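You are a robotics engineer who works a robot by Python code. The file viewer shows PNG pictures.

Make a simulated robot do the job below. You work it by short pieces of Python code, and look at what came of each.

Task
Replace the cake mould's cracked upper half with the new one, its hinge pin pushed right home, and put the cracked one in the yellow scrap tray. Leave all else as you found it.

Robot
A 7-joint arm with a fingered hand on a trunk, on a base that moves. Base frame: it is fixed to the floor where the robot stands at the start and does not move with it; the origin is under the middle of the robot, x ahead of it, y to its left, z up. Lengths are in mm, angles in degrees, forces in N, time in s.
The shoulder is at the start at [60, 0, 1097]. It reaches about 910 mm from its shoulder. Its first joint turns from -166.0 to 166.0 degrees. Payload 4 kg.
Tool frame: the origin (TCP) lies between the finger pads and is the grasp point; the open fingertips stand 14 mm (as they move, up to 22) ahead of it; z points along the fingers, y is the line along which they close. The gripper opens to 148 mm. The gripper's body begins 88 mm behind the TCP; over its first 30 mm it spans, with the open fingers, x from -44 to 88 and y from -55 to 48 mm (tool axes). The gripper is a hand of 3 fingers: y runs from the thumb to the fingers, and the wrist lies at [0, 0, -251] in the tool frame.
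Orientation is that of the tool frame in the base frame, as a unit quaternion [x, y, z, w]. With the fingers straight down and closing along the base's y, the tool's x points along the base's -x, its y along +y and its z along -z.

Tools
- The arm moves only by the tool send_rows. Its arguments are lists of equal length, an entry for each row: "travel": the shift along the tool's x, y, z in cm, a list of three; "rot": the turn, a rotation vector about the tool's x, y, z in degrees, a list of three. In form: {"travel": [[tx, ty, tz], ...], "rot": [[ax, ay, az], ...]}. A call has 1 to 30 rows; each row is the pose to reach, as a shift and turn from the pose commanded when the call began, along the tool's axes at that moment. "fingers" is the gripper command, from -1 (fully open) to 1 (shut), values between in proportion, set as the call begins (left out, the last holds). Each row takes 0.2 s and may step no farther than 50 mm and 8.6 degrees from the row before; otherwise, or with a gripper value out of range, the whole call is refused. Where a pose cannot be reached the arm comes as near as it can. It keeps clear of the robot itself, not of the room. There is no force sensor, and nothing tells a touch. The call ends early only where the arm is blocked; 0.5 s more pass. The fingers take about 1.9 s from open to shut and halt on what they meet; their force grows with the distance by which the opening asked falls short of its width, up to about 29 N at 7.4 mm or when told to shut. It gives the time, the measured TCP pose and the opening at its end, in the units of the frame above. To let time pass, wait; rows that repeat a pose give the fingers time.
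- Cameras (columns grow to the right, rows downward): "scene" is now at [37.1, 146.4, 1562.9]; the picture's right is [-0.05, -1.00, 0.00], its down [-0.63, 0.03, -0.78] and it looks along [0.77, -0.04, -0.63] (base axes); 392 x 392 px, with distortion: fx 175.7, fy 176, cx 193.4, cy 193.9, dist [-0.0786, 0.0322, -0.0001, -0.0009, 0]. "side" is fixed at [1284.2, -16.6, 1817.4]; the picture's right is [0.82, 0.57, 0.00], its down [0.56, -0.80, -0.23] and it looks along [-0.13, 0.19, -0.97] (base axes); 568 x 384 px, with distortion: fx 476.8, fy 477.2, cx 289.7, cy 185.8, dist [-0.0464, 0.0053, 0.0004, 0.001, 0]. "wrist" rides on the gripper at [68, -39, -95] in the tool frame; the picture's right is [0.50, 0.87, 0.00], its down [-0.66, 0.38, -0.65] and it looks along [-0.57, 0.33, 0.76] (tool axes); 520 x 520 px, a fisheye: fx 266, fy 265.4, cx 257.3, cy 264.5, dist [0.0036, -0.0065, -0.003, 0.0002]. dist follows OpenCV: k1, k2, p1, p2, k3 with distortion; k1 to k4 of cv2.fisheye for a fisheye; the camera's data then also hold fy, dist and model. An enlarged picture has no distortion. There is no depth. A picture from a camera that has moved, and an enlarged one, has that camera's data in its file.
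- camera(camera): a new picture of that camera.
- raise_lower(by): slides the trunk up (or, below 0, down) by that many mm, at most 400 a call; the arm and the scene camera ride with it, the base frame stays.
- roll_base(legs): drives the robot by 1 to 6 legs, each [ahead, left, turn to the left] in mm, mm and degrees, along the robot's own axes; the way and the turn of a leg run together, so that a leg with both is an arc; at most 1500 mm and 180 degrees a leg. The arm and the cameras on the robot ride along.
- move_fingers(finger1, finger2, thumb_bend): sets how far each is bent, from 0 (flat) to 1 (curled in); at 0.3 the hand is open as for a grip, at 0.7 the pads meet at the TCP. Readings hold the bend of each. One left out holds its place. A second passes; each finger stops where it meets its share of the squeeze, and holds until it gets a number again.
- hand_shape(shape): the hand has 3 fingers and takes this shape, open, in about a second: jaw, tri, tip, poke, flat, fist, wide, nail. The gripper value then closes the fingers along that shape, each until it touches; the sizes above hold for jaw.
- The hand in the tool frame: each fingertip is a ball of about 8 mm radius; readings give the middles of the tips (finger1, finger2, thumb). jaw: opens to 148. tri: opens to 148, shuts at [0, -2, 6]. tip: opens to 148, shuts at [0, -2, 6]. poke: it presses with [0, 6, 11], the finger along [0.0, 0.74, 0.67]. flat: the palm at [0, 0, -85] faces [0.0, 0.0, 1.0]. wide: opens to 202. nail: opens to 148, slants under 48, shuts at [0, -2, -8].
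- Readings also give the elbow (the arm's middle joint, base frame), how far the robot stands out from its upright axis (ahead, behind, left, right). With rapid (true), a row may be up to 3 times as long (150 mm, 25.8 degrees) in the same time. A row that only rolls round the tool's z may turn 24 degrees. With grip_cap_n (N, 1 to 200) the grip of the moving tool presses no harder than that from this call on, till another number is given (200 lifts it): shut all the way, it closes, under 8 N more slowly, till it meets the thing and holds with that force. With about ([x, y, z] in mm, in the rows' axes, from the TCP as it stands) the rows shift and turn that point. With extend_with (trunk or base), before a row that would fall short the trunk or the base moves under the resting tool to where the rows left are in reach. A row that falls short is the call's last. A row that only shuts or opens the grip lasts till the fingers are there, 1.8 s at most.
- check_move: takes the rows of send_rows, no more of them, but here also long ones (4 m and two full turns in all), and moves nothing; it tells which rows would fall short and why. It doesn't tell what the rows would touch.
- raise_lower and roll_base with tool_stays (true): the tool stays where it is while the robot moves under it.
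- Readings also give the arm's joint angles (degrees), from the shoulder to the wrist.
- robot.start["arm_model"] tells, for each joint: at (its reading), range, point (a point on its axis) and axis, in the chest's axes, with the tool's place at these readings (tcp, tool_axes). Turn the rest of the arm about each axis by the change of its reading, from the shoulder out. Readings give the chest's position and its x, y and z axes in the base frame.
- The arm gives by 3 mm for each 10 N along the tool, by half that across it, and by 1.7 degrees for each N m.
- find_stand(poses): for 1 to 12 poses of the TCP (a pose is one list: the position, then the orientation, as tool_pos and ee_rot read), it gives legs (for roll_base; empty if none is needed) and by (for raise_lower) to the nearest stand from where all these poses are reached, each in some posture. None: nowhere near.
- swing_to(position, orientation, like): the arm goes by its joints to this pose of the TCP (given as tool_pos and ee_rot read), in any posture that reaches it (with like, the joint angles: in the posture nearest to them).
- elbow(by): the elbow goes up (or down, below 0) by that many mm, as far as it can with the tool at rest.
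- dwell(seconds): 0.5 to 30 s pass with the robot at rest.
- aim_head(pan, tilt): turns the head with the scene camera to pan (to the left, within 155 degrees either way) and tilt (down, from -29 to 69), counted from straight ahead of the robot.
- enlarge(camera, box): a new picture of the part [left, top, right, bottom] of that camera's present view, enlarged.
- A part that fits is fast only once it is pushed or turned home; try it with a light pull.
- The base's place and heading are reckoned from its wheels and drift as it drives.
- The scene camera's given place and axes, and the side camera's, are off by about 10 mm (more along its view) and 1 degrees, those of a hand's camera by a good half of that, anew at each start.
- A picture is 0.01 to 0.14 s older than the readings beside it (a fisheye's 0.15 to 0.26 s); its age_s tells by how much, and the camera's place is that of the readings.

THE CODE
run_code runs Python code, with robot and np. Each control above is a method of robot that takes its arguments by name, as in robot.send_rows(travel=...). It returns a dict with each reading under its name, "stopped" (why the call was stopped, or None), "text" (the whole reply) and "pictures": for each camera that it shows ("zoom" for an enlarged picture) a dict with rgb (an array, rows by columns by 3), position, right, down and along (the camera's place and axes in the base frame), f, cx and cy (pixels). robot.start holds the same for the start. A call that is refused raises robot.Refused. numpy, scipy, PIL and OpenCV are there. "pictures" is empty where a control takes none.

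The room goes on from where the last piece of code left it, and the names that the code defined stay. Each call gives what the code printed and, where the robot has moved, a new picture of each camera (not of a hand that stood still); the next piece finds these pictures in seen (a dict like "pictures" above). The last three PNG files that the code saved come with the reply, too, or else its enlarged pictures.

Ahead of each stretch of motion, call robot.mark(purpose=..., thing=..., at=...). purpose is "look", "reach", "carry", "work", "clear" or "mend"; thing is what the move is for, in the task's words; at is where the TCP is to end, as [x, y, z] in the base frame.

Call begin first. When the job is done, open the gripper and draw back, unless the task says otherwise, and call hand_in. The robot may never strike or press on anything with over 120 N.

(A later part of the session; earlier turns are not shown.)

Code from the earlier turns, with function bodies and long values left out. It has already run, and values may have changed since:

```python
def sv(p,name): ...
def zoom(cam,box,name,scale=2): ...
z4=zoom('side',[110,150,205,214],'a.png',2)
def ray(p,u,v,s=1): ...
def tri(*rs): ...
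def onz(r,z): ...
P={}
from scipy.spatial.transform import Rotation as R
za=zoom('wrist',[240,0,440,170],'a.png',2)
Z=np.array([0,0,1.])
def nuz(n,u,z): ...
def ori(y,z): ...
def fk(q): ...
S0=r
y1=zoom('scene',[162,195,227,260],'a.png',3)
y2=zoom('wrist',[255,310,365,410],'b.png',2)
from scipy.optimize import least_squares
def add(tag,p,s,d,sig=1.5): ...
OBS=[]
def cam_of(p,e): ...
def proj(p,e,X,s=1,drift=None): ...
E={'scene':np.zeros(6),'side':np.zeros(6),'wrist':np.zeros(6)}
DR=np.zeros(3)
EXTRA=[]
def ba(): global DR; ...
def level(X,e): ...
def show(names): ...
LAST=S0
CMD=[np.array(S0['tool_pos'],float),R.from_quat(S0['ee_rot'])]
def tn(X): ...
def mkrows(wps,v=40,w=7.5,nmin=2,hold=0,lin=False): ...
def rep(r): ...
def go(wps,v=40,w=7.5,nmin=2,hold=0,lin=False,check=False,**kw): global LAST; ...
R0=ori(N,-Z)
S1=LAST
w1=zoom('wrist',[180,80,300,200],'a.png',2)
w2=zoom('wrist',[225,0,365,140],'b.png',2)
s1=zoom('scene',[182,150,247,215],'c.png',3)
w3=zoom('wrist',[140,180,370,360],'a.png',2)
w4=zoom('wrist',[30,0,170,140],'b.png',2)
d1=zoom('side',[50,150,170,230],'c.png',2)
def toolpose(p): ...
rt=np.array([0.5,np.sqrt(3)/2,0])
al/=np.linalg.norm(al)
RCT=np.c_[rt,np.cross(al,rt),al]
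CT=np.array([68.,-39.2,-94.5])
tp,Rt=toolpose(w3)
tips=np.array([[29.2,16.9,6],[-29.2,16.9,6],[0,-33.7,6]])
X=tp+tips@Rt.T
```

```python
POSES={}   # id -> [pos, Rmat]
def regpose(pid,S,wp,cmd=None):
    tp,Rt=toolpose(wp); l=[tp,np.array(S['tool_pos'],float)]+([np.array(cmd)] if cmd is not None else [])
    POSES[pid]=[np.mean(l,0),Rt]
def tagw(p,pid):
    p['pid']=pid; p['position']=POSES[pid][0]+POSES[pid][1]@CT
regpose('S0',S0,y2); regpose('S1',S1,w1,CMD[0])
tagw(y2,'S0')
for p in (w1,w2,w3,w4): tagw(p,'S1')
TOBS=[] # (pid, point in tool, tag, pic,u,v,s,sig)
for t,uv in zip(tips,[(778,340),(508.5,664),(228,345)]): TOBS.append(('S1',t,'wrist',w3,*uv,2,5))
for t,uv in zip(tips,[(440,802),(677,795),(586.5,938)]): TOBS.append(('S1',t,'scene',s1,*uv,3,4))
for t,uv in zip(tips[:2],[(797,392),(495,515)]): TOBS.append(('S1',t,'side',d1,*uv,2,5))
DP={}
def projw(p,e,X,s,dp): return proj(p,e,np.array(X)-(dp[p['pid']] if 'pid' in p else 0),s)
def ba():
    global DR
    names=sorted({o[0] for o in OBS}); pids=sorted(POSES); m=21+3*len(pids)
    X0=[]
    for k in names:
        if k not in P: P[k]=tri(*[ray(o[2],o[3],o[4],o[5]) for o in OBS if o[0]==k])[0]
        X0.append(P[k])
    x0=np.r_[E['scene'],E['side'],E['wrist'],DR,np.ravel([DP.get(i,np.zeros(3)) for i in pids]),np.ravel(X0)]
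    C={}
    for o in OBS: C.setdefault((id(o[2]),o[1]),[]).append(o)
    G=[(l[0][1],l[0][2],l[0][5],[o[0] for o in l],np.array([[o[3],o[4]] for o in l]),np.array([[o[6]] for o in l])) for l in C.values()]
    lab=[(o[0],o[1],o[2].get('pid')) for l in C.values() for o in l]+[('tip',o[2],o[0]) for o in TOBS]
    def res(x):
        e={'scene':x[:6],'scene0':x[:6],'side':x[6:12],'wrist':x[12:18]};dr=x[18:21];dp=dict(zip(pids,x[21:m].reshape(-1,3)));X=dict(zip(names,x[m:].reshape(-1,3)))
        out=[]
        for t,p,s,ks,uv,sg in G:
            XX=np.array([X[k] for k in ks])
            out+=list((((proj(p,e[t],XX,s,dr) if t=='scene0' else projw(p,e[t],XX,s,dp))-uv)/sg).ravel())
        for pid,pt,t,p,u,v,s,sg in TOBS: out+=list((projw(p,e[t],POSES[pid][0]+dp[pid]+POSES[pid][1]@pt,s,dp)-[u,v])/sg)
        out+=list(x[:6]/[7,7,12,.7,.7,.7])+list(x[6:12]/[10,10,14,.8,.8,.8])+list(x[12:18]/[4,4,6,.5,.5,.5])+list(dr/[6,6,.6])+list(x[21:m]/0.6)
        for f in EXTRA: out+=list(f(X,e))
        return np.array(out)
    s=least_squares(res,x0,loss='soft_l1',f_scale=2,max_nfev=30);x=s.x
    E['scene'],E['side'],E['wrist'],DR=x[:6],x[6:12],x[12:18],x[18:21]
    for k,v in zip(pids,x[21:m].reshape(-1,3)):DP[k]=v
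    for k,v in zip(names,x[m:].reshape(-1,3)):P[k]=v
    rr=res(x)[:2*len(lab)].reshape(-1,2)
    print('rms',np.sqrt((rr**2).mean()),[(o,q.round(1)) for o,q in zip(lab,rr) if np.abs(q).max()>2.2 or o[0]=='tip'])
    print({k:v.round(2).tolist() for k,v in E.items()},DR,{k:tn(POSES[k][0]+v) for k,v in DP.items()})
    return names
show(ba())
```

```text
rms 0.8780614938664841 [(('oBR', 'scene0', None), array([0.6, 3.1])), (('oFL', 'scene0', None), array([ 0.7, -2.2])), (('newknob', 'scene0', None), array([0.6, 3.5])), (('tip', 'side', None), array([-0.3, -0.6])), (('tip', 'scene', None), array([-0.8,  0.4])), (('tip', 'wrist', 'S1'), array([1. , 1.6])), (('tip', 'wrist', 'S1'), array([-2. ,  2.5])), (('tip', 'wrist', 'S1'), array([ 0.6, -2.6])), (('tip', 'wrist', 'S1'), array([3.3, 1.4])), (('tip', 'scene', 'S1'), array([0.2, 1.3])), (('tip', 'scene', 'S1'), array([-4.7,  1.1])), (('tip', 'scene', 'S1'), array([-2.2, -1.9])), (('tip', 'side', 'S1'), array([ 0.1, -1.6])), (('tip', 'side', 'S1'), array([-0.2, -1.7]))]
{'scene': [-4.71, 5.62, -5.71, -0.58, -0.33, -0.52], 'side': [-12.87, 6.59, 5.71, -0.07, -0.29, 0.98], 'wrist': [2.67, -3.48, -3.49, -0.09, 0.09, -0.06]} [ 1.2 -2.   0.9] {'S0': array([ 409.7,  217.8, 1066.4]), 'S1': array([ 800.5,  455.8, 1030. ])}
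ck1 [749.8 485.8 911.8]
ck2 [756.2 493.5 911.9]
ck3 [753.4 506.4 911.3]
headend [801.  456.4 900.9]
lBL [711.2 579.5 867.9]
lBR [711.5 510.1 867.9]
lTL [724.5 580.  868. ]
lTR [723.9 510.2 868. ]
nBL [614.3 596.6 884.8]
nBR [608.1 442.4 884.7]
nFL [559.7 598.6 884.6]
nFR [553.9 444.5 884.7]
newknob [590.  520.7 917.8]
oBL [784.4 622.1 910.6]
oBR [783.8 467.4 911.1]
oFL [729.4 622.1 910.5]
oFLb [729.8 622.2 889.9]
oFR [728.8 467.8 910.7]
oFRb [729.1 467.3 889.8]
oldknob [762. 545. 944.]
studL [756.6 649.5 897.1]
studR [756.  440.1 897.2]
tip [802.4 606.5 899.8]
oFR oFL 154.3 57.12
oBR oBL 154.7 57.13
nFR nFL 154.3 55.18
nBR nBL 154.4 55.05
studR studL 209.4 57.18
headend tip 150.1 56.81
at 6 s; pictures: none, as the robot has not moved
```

```python
W=[(nuz(811.5,459,942),R0)]
robot.mark(purpose='reach',thing='hinge pin',at=W[-1][0].tolist())
r=go(W,v=30)
r=robot.move_fingers(finger1=0.645,finger2=0.645); rep(r); S2=r
w5=zoom('wrist',[170,110,350,290],'a.png',2)
regpose('S2',S2,w5,CMD[0]); tagw(w5,'S2')
w6=zoom('wrist',[200,0,380,180],'b.png',2); tagw(w6,'S2')
s2=zoom('scene',[177,180,242,245],'c.png',3)
for p,s in ((w5,2),(w6,2)): print({k:proj(p,E['wrist'],P[k],s).round() for k in ('oFR','oBR','studR','ck1','ck2','ck3','headend','oldknob','tip')})
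```

```text
t 7.4 stopped None tcp(nuz) [813.3 460.1 941.4] cmd [811.5 459.  942. ] roterr [-0.3  0.   0.2] w 51.6 bend [0.56, 0.56, 0.56] tips [[29.4, 16.5, 5.3], [-28.8, 17.4, 6.9], [0.4, -33.5, 6.0]] q [-0.1, 53.0, 7.6, 57.8, -6.6, 69.7, 5.6] chest [360.2, 288.3, 1096.2]
t 8.3 stopped None tcp(nuz) [813.2 460.1 941.7] cmd [811.5 459.  942. ] roterr [-0.3  0.   0.2] w 31.8 bend [0.64, 0.64, 0.56] tips [[17.3, 10.7, 6.5], [-16.9, 10.7, 5.3], [0.4, -33.5, 6.0]] q [-0.1, 52.9, 7.6, 57.9, -6.6, 69.6, 5.6] chest [360.1, 288.3, 1096.2]
{'oFR': array([-284.,  276.]), 'oBR': array([275., 564.]), 'studR': array([-22., 586.]), 'ck1': array([ -1., 219.]), 'ck2': array([ 99., 175.]), 'ck3': array([119.,  -5.]), 'headend': array([382., 666.]), 'oldknob': array([ 424., -680.]), 'tip': array([ 1638., -1400.])}
{'oFR': array([-74., 934.]), 'oBR': array([ 225., 1089.]), 'studR': array([  66., 1100.]), 'ck1': array([ 78., 903.]), 'ck2': array([131., 880.]), 'ck3': array([142., 784.]), 'headend': array([ 283., 1143.]), 'oldknob': array([305., 422.]), 'tip': array([956.,  36.])}
at 8 s; pictures: scene, wrist, side, a.png, b.png, c.png
```

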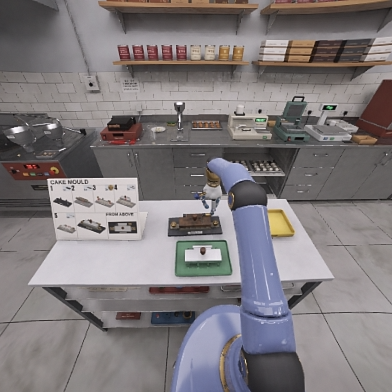

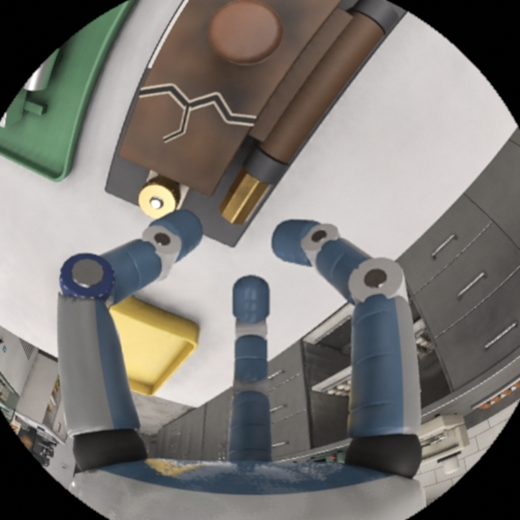

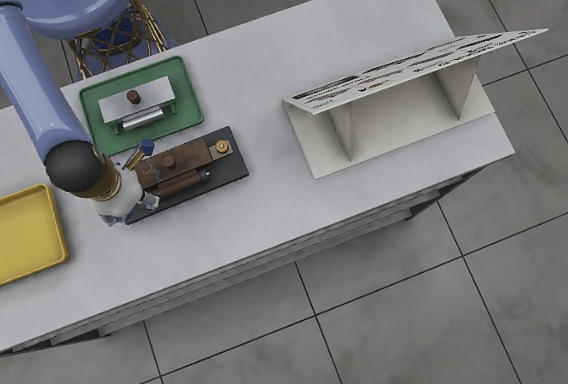

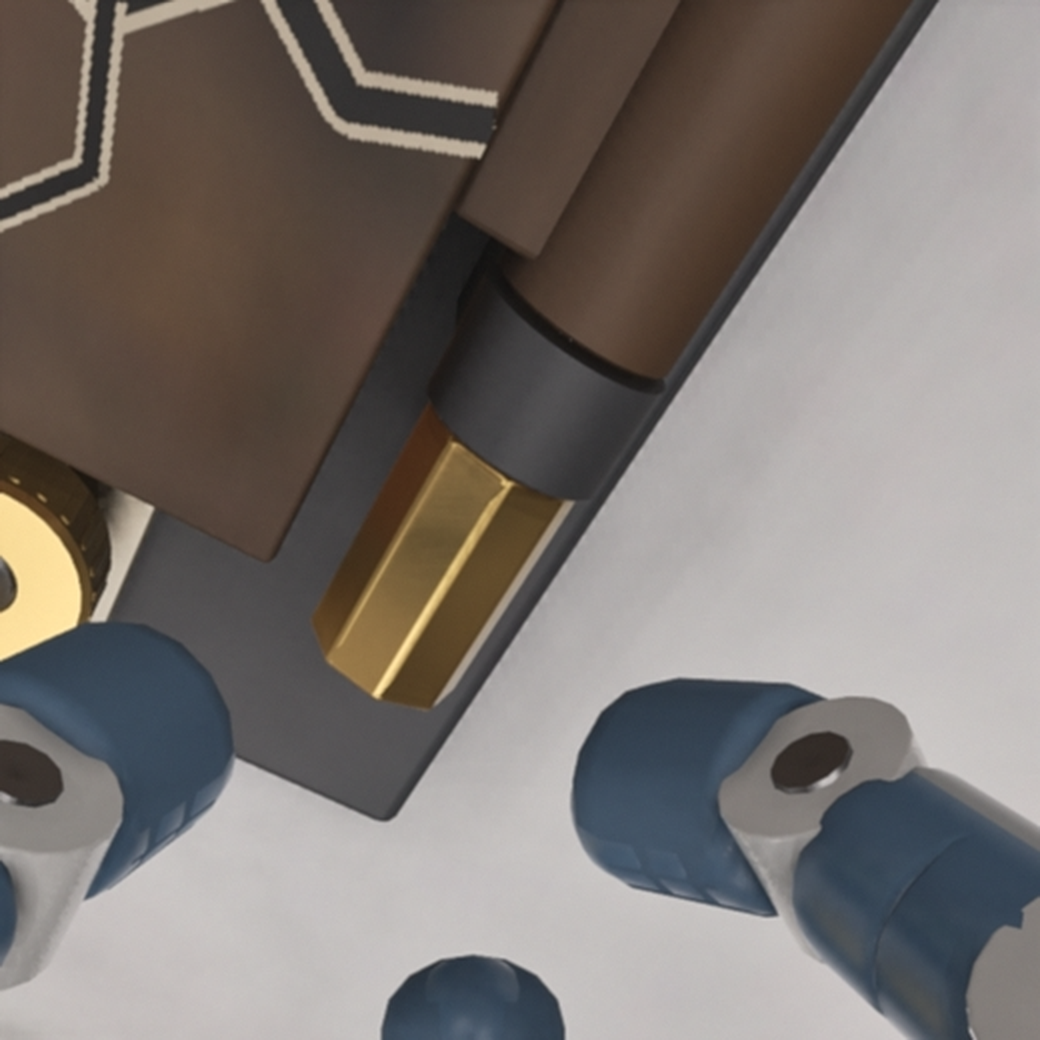

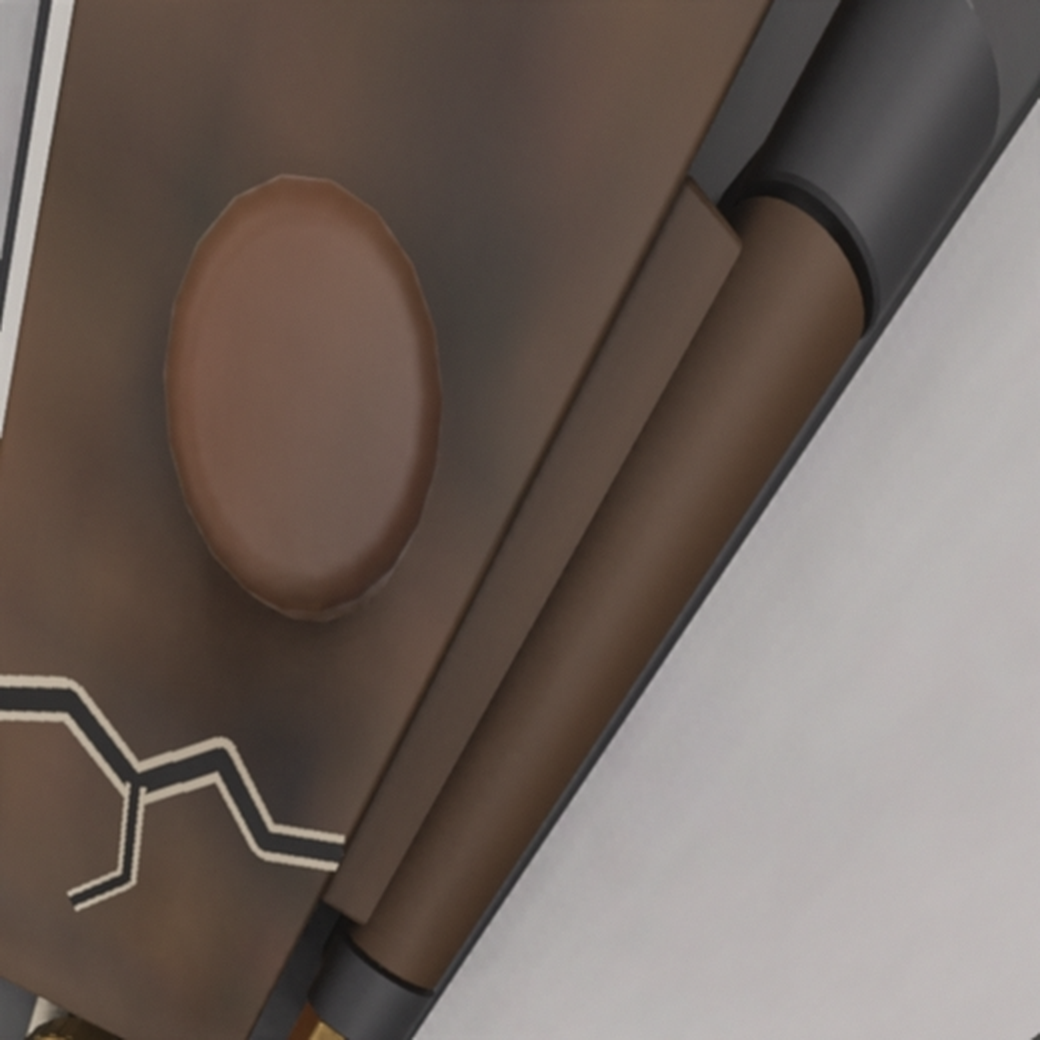

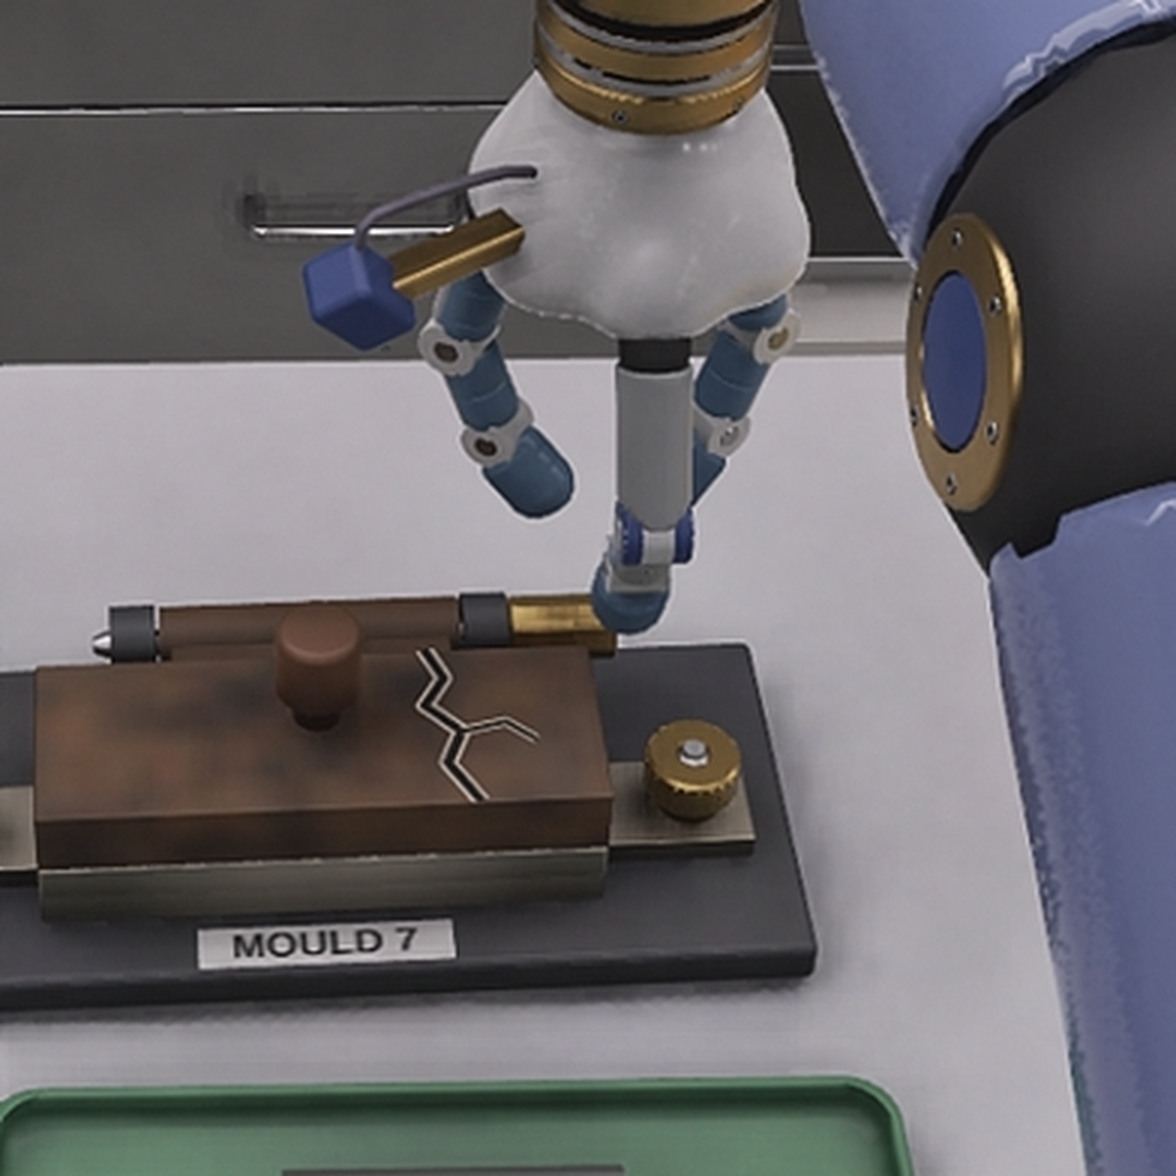

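```python
print(tn(toolpose(seen['wrist'])[0]),tn(S2['tool_pos']),tn(CMD[0]))
add('wrist',w5,2,{'oBR':(269,562),'ck2':(92,171),'hv0':(312,622),'hv1':(327,662),'hv2':(377,698),'hv3':(432,708),'hv4':(452,690),'webR':(535,257),'baseBR':(392,822)},3)
add('wrist',w1,2,{'hv0':(591,785),'hv1':(607,810),'hv2':(647,843),'hv3':(694,863),'hv4':(712,853),'webR':(802,433)},3)
add('wrist',w3,2,{'baseBR':(511,231)},2.5)
add('side',z4,2,{'hv1':(320,577),'hv2':(326,613),'hv3':(343,645),'hv4':(362,672),'webR':(575,413)},2.5)
OBS=[o for o in OBS if not(o[0]=='webR' and o[1]=='side')]
add('scene',y1,3,{'hv0':(886,381),'hv1':(887,357),'hv2':(886,332)},2)
add('wrist',w6,2,{'ck1':(72,901),'ck2':(127,877),'ck3':(134,781),'webR':(364,923),'webL':(741,241)},3)
add('wrist',w2,2,{'ck1':(158,936),'ck2':(203,917),'ck3':(214,847),'webR':(375,957),'webL':(623,506)},2.5)
tips2=np.array([[17.1,10.3,6],[-17.1,10.3,6],[0,-33.7,6]])
TOBS.append(('S2',tips2[0],'scene',s2,542,486,3,4)); TOBS.append(('S2',tips2[2],'scene',s2,630,602,3,3))
TOBS=[t for t in TOBS if not (t[2]=='scene' and t[0]=='S1' and t[4]==677)]
off=np.mean([np.array(S1['tool_pos'])-nuz(800,455,1030),toolpose(dict(w1,position=nuz(762.5,524.1,1123.9)))[0]-nuz(800,455,1030),np.array(S2['tool_pos'])-CMD[0],toolpose(seen['wrist'])[0]-CMD[0]],0); print('off',tn(off))
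for k in ('S1','S2'): POSES[k][0]=POSES[k][0]+off/3
for p in (w1,w2,w3,w4): tagw(p,'S1')
for p in (w5,w6): tagw(p,'S2')
CMD[0]=CMD[0]+off
show(ba())
```

```text
[813.2 459.4 942. ] [813.2 460.1 941.7] [811.5 459.  942. ]
off [1.5 1.1 0.1]
rms 0.7620916044522353 [(('oBR', 'scene0', None), array([0.5, 3.1])), (('newknob', 'scene0', None), array([0.6, 3.5])), (('tip', 'side', None), array([-0.3, -0.5])), (('tip', 'scene', None), array([-0.7,  0.4])), (('tip', 'wrist', 'S1'), array([1.2, 1.4])), (('tip', 'wrist', 'S1'), array([-2.6,  2. ])), (('tip', 'wrist', 'S1'), array([ 0.4, -3.3])), (('tip', 'wrist', 'S1'), array([3.4, 0.8])), (('tip', 'scene', 'S1'), array([0.2, 2.1])), (('tip', 'scene', 'S1'), array([-2.2, -1.2])), (('tip', 'side', 'S1'), array([ 0.2, -1.6])), (('tip', 'side', 'S1'), array([-0.1, -1.7])), (('tip', 'scene', 'S2'), array([0.3, 0.7])), (('tip', 'scene', 'S2'), array([-2. , -1.6]))]
{'scene': [-4.36, 5.02, -7.05, -0.55, -0.4, -0.54], 'side': [-11.6, 6.66, 4.49, -0.03, -0.32, 0.94], 'wrist': [2.87, -3.22, -4.26, -0.16, 0.08, -0.1]} [ 1.5 -1.6  0.9] {'S0': array([ 409.8,  217.9, 1066.5]), 'S1': array([ 800.6,  456.3, 1030.4]), 'S2': array([813.4, 459.6, 941.6])}
baseBR [823.6 411.4 866.7]
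ck1 [749.9 486.3 913. ]
ck2 [756.5 494.1 913.1]
ck3 [753.5 506.9 912.5]
headend [801.3 457.  902.1]
hv0 [792.4 457.4 900.2]
hv1 [794.8 457.9 907.6]
hv2 [801.4 457.5 909.8]
hv3 [807.7 458.3 908.7]
hv4 [810.7 457.9 901.4]
lBL [711.4 580.1 869.1]
lBR [711.7 510.6 869. ]
lTL [724.7 580.6 869.1]
lTR [724.1 510.7 869.1]
nBL [614.3 597.1 886. ]
nBR [608.2 442.8 885.8]
nFL [559.7 599.1 885.7]
nFR [554.  444.8 885.9]
newknob [590.1 521.1 918.9]
oBL [784.5 622.7 911.9]
oBR [784.  468.  912.3]
oFL [729.5 622.7 911.7]
oFLb [729.9 622.8 891.1]
oFR [729.  468.3 911.9]
oFRb [729.4 467.8 891. ]
oldknob [762.2 545.6 945.2]
studL [756.7 650.1 898.3]
studR [756.3 440.6 898.4]
tip [802.6 607.1 901. ]
webL [792.9 583.6 910.3]
webR [793.6 505.7 906.1]
oFR oFL 154.4 57.15
oBR oBL 154.7 57.15
nFR nFL 154.4 55.22
nBR nBL 154.5 55.08
studR studL 209.5 57.21
headend tip 150.1 56.86
at 8 s; pictures: none, as the robot has not moved
```

```python
a=np.radians(57.17); U=np.array([np.cos(a),np.sin(a),0]); N=np.array([np.sin(a),-np.cos(a),0]); R0=ori(N,-Z)
for k in ('hv0','hv4','tip','oBR','oldknob','newknob'): print(k,tn(P[k]))
HE=(P['hv0']+P['hv4'])/2; HE[2]=901.0
G1=HE+N*10.0+U*2.7+Z*6
print(tn(G1),tn(CMD[0]))
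robot.mark(purpose='reach',thing='hinge pin',at=G1.tolist())
r=go([(G1,R0)],v=12); S3=r
w7=zoom('wrist',[170,160,350,340],'a.png',2)
regpose('S3',S3,w7,CMD[0]); tagw(w7,'S3')
s3=zoom('scene',[192,190,237,235],'b.png',3)
d3=zoom('side',[100,170,195,234],'c.png',2)
```

```text
hv0 [791.1 459.6 900.2]
hv4 [809.4 460.2 901.4]
tip [800.9 609.4 901. ]
oBR [782.7 470.2 912.3]
oldknob [760.6 547.7 945.2]
newknob [588.6 522.7 918.9]
[810.3 462.6 907. ] [811.7 462.3 942.1]
t 9.6 stopped None tcp(nuz) [810.  463.5 907.5] cmd [810.3 462.6 907. ] roterr [-0.3  0.   0.3] w 31.7 bend [0.64, 0.64, 0.56] tips [[17.3, 10.7, 6.5], [-16.9, 10.7, 5.3], [0.4, -33.5, 6.0]] q [-0.2, 54.8, 7.3, 60.2, -6.8, 65.3, 5.8] chest [360.2, 288.2, 1096.2]
at 10 s; pictures: scene, wrist, side, a.png, b.png, c.png
```

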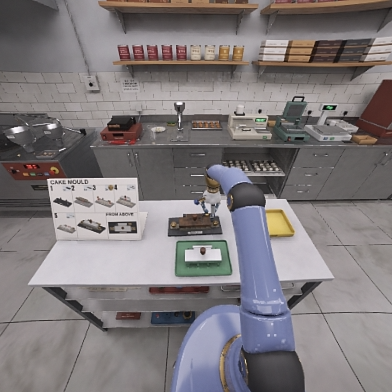

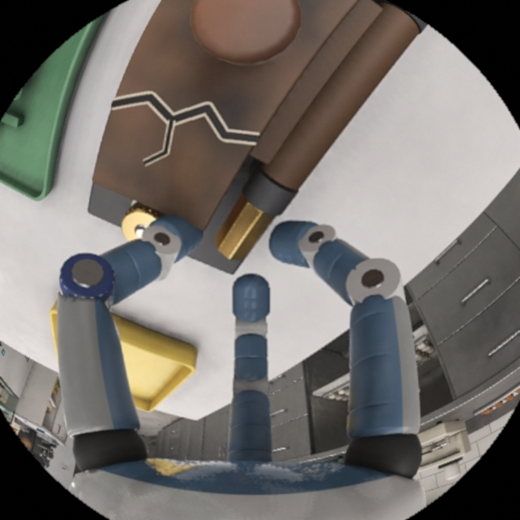

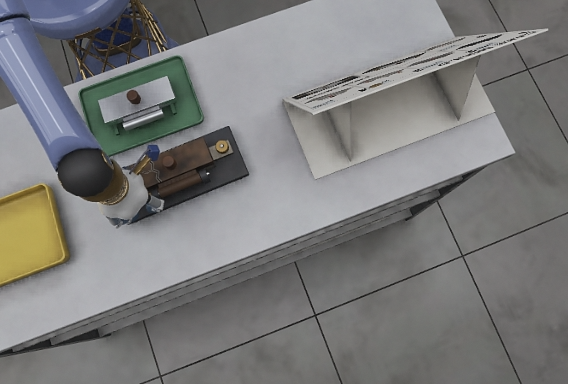

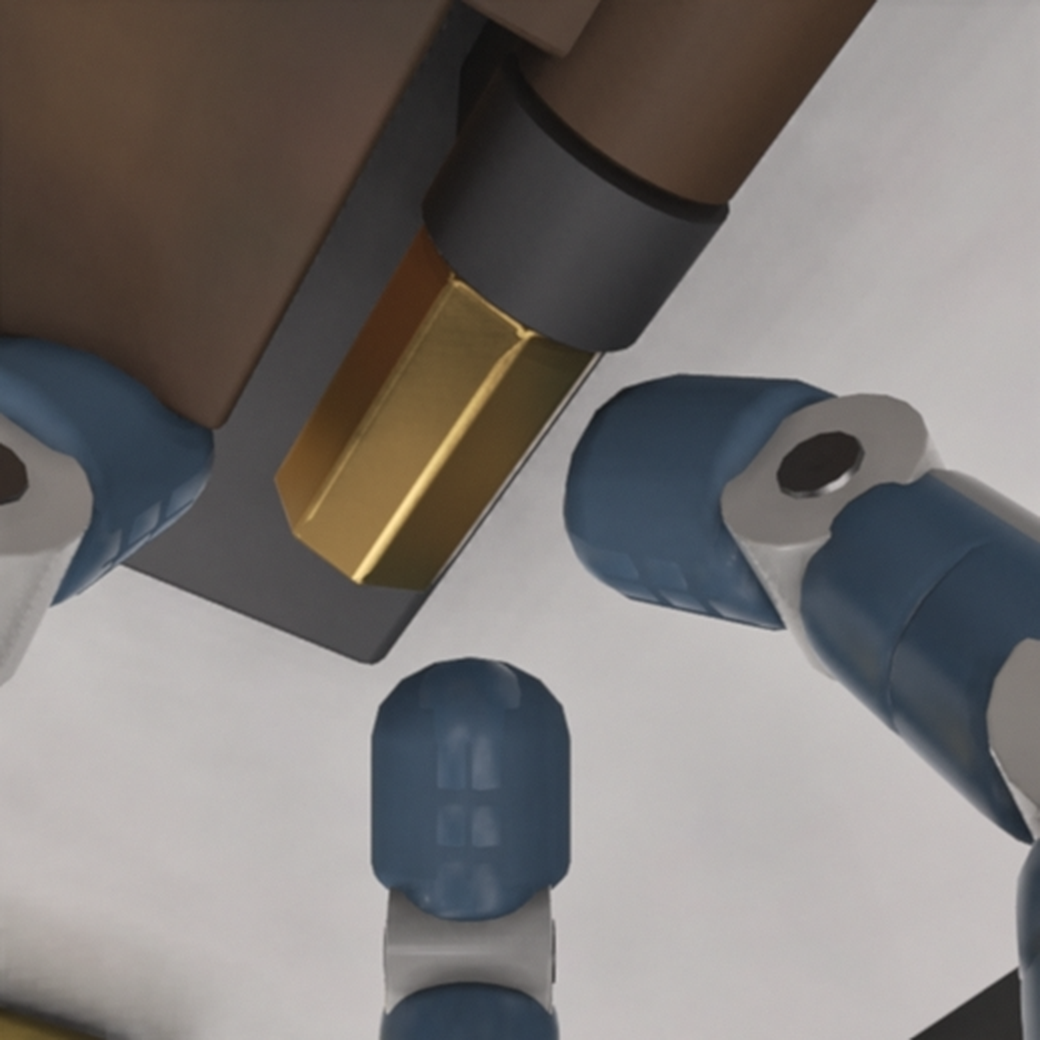

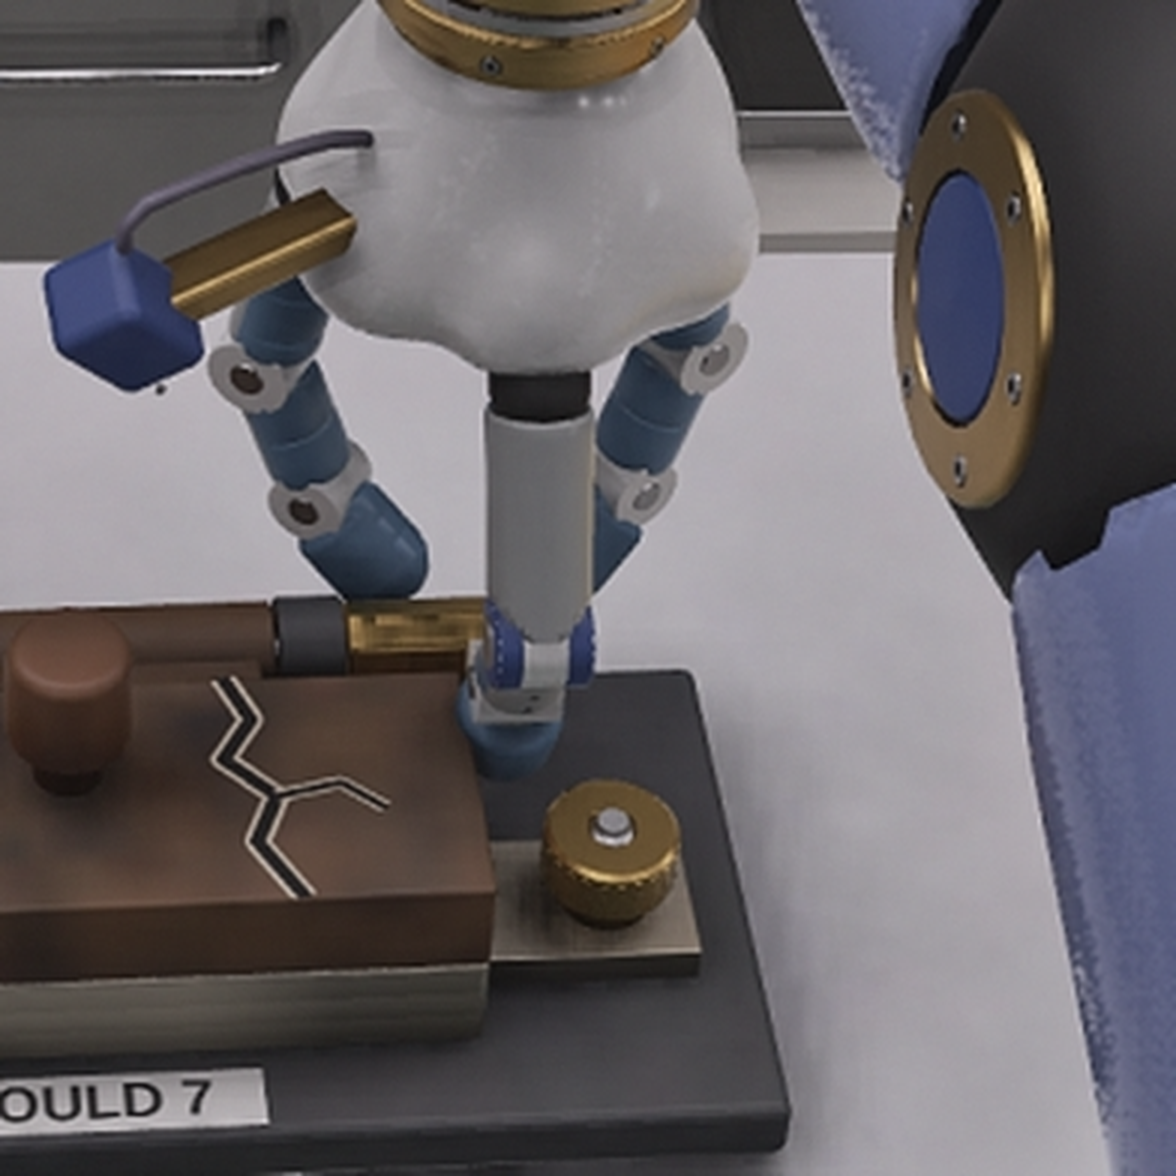

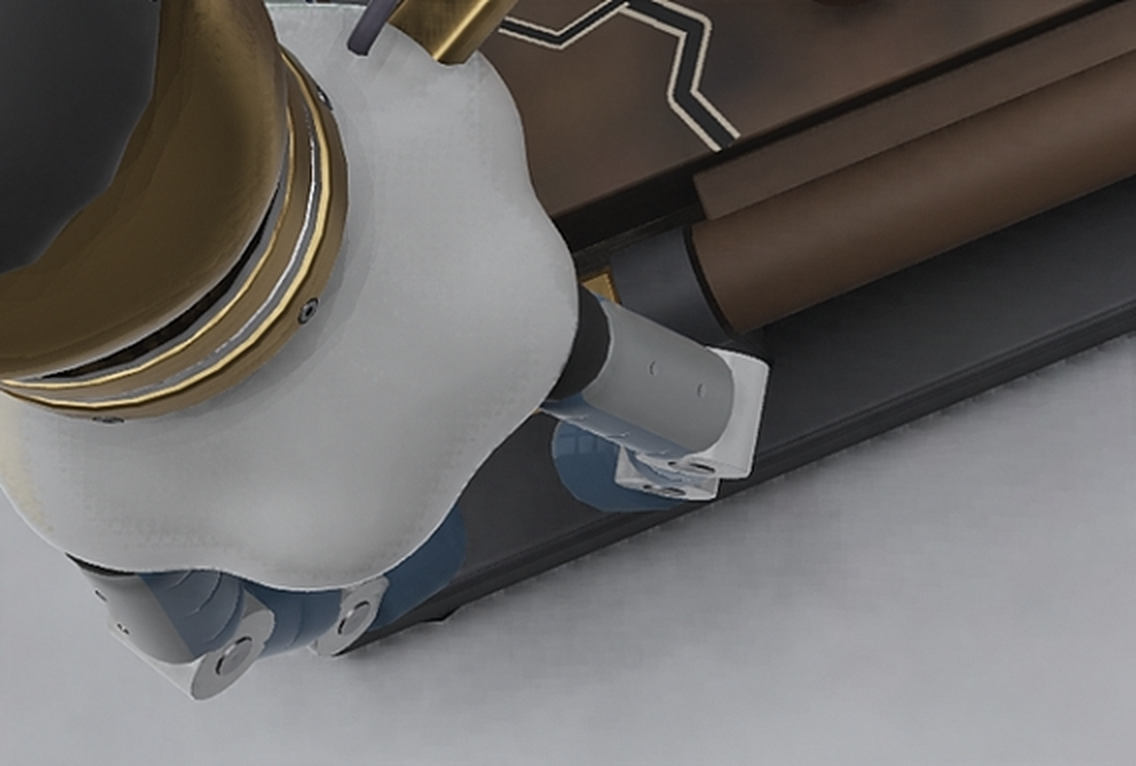

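```python
add('wrist',w7,2,{'oBR':(220,430),'hv0':(275,480),'hv1':(294,535),'hv2':(358,583),'hv3':(428,590),'webR':(563,57),'baseBR':(374,664)},3.5)
robot.mark(purpose='reach',thing='hinge pin',at=G1.tolist())
r=robot.move_fingers(finger1=0.75,finger2=0.68,thumb_bend=0.72); rep(r); print(r['text'])
w8=zoom('wrist',[170,160,350,340],'a.png',2)
```

```text
t 10.7 stopped None tcp(nuz) [808.2 464.4 908.9] cmd [810.3 462.6 907. ] roterr [-0.1  0.1  0.5] w 15.0 bend [0.73, 0.67, 0.67] tips [[-0.2, 5.4, 1.5], [-11.9, 5.0, 7.5], [0.0, -21.3, 11.3]] q [-0.2, 54.6, 7.4, 60.5, -6.8, 65.4, 5.8] chest [359.6, 288.6, 1096.2]
time: 10.7
tool_pos: [930.9, -47.9, 908.9]
ee_rot: [0.876, 0.482, -0.001, 0.0]
grip_width: 15.0
shape: fingers
bend: [0.73, 0.67, 0.67]
fingertips: [[-0.2, 5.4, 1.5], [-11.9, 5.0, 7.5], [0.0, -21.3, 11.3]]
joint angles: [-0.2, 54.6, 7.4, 60.5, -6.8, 65.4, 5.8]
elbow: [655.3, 94.6, 1260.7]
trunk travel left (down, up): [-532.0, 58.0]
robot x, y, heading: [360.5, 284.8, -34.1]
stands out: [710.0, 301.0, 328.0, 318.0]
chest position: [359.6, 288.6, 1096.2]
chest axes: [[0.8299, -0.558, 0.0004], [0.558, 0.8299, -0.0001], [-0.0003, 0.0003, 1.0]]
head pan, tilt: [-2.7, 39.2]
at 11 s; pictures: scene, wrist, side, a.png
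```

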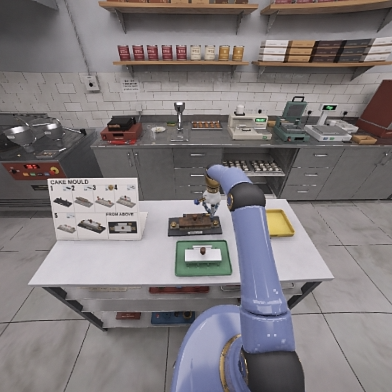

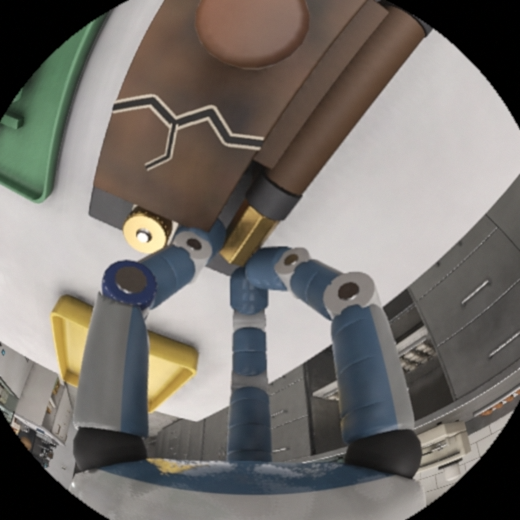

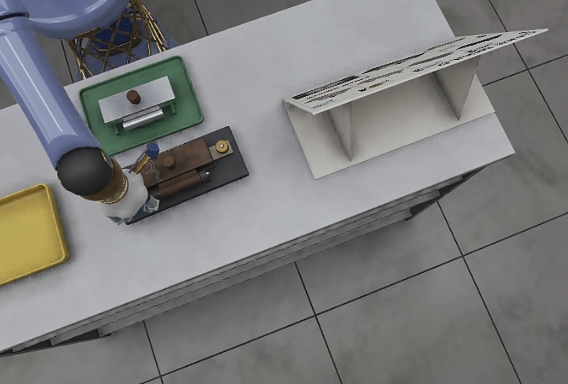

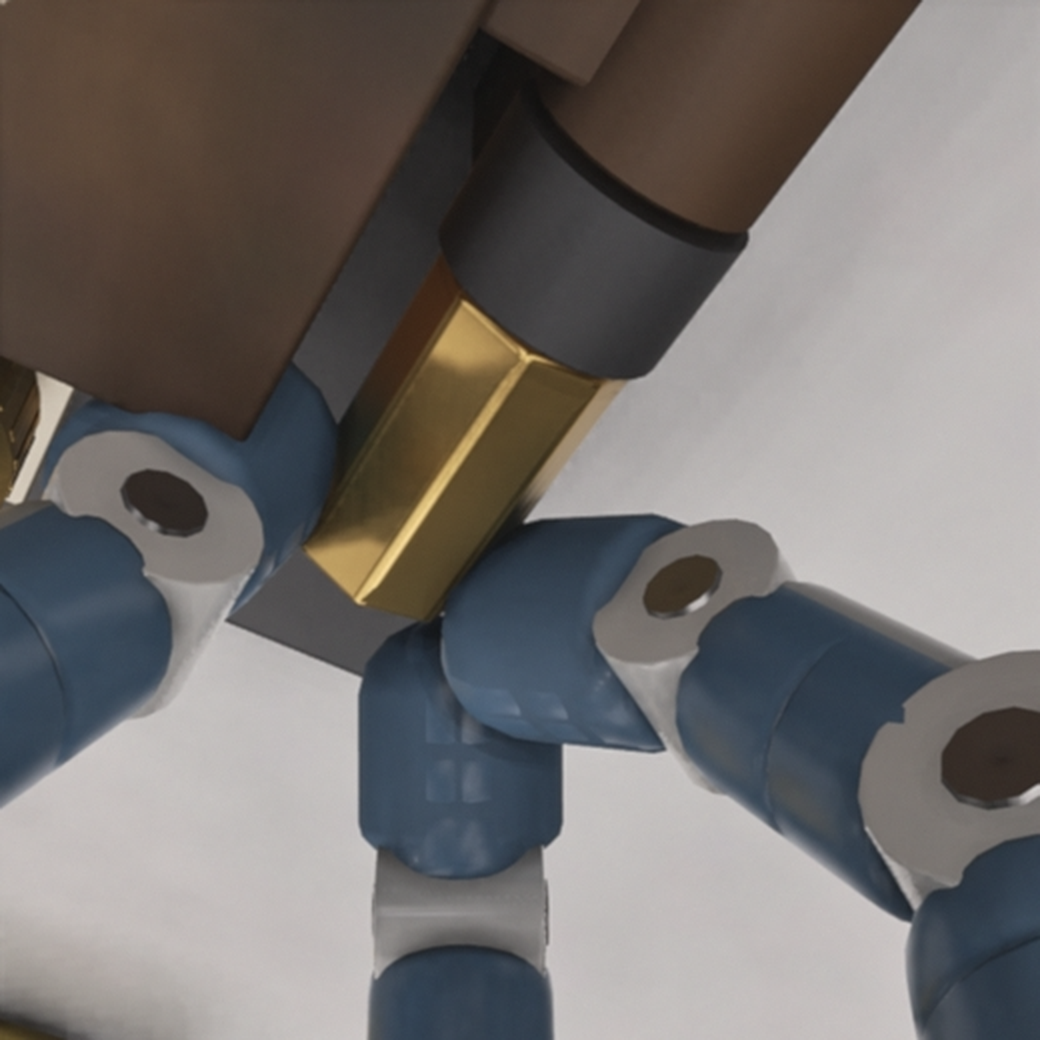

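```python
T=G1-U*20-N*0.5
robot.mark(purpose='work',thing='hinge pin',at=T.tolist())
r=go([(T,R0)],v=4); S4=r
w9=zoom('wrist',[170,140,350,320],'a.png',2)
s4=zoom('scene',[172,190,237,255],'b.png',3)
d4=zoom('side',[135,150,230,214],'c.png',2)
```

```text
t 12.5 stopped None tcp(nuz) [808.2 445.8 908.5] cmd [809.8 442.6 907. ] roterr [ 0.1  0.2 -0. ] w 15.0 bend [0.73, 0.67, 0.67] tips [[-0.2, 5.4, 1.5], [-11.9, 5.0, 7.5], [0.0, -21.3, 11.3]] q [1.7, 54.5, 7.3, 60.8, -6.5, 65.2, 4.3] chest [359.9, 288.6, 1096.2]
at 13 s; pictures: scene, wrist, side, a.png, b.png, c.png
```

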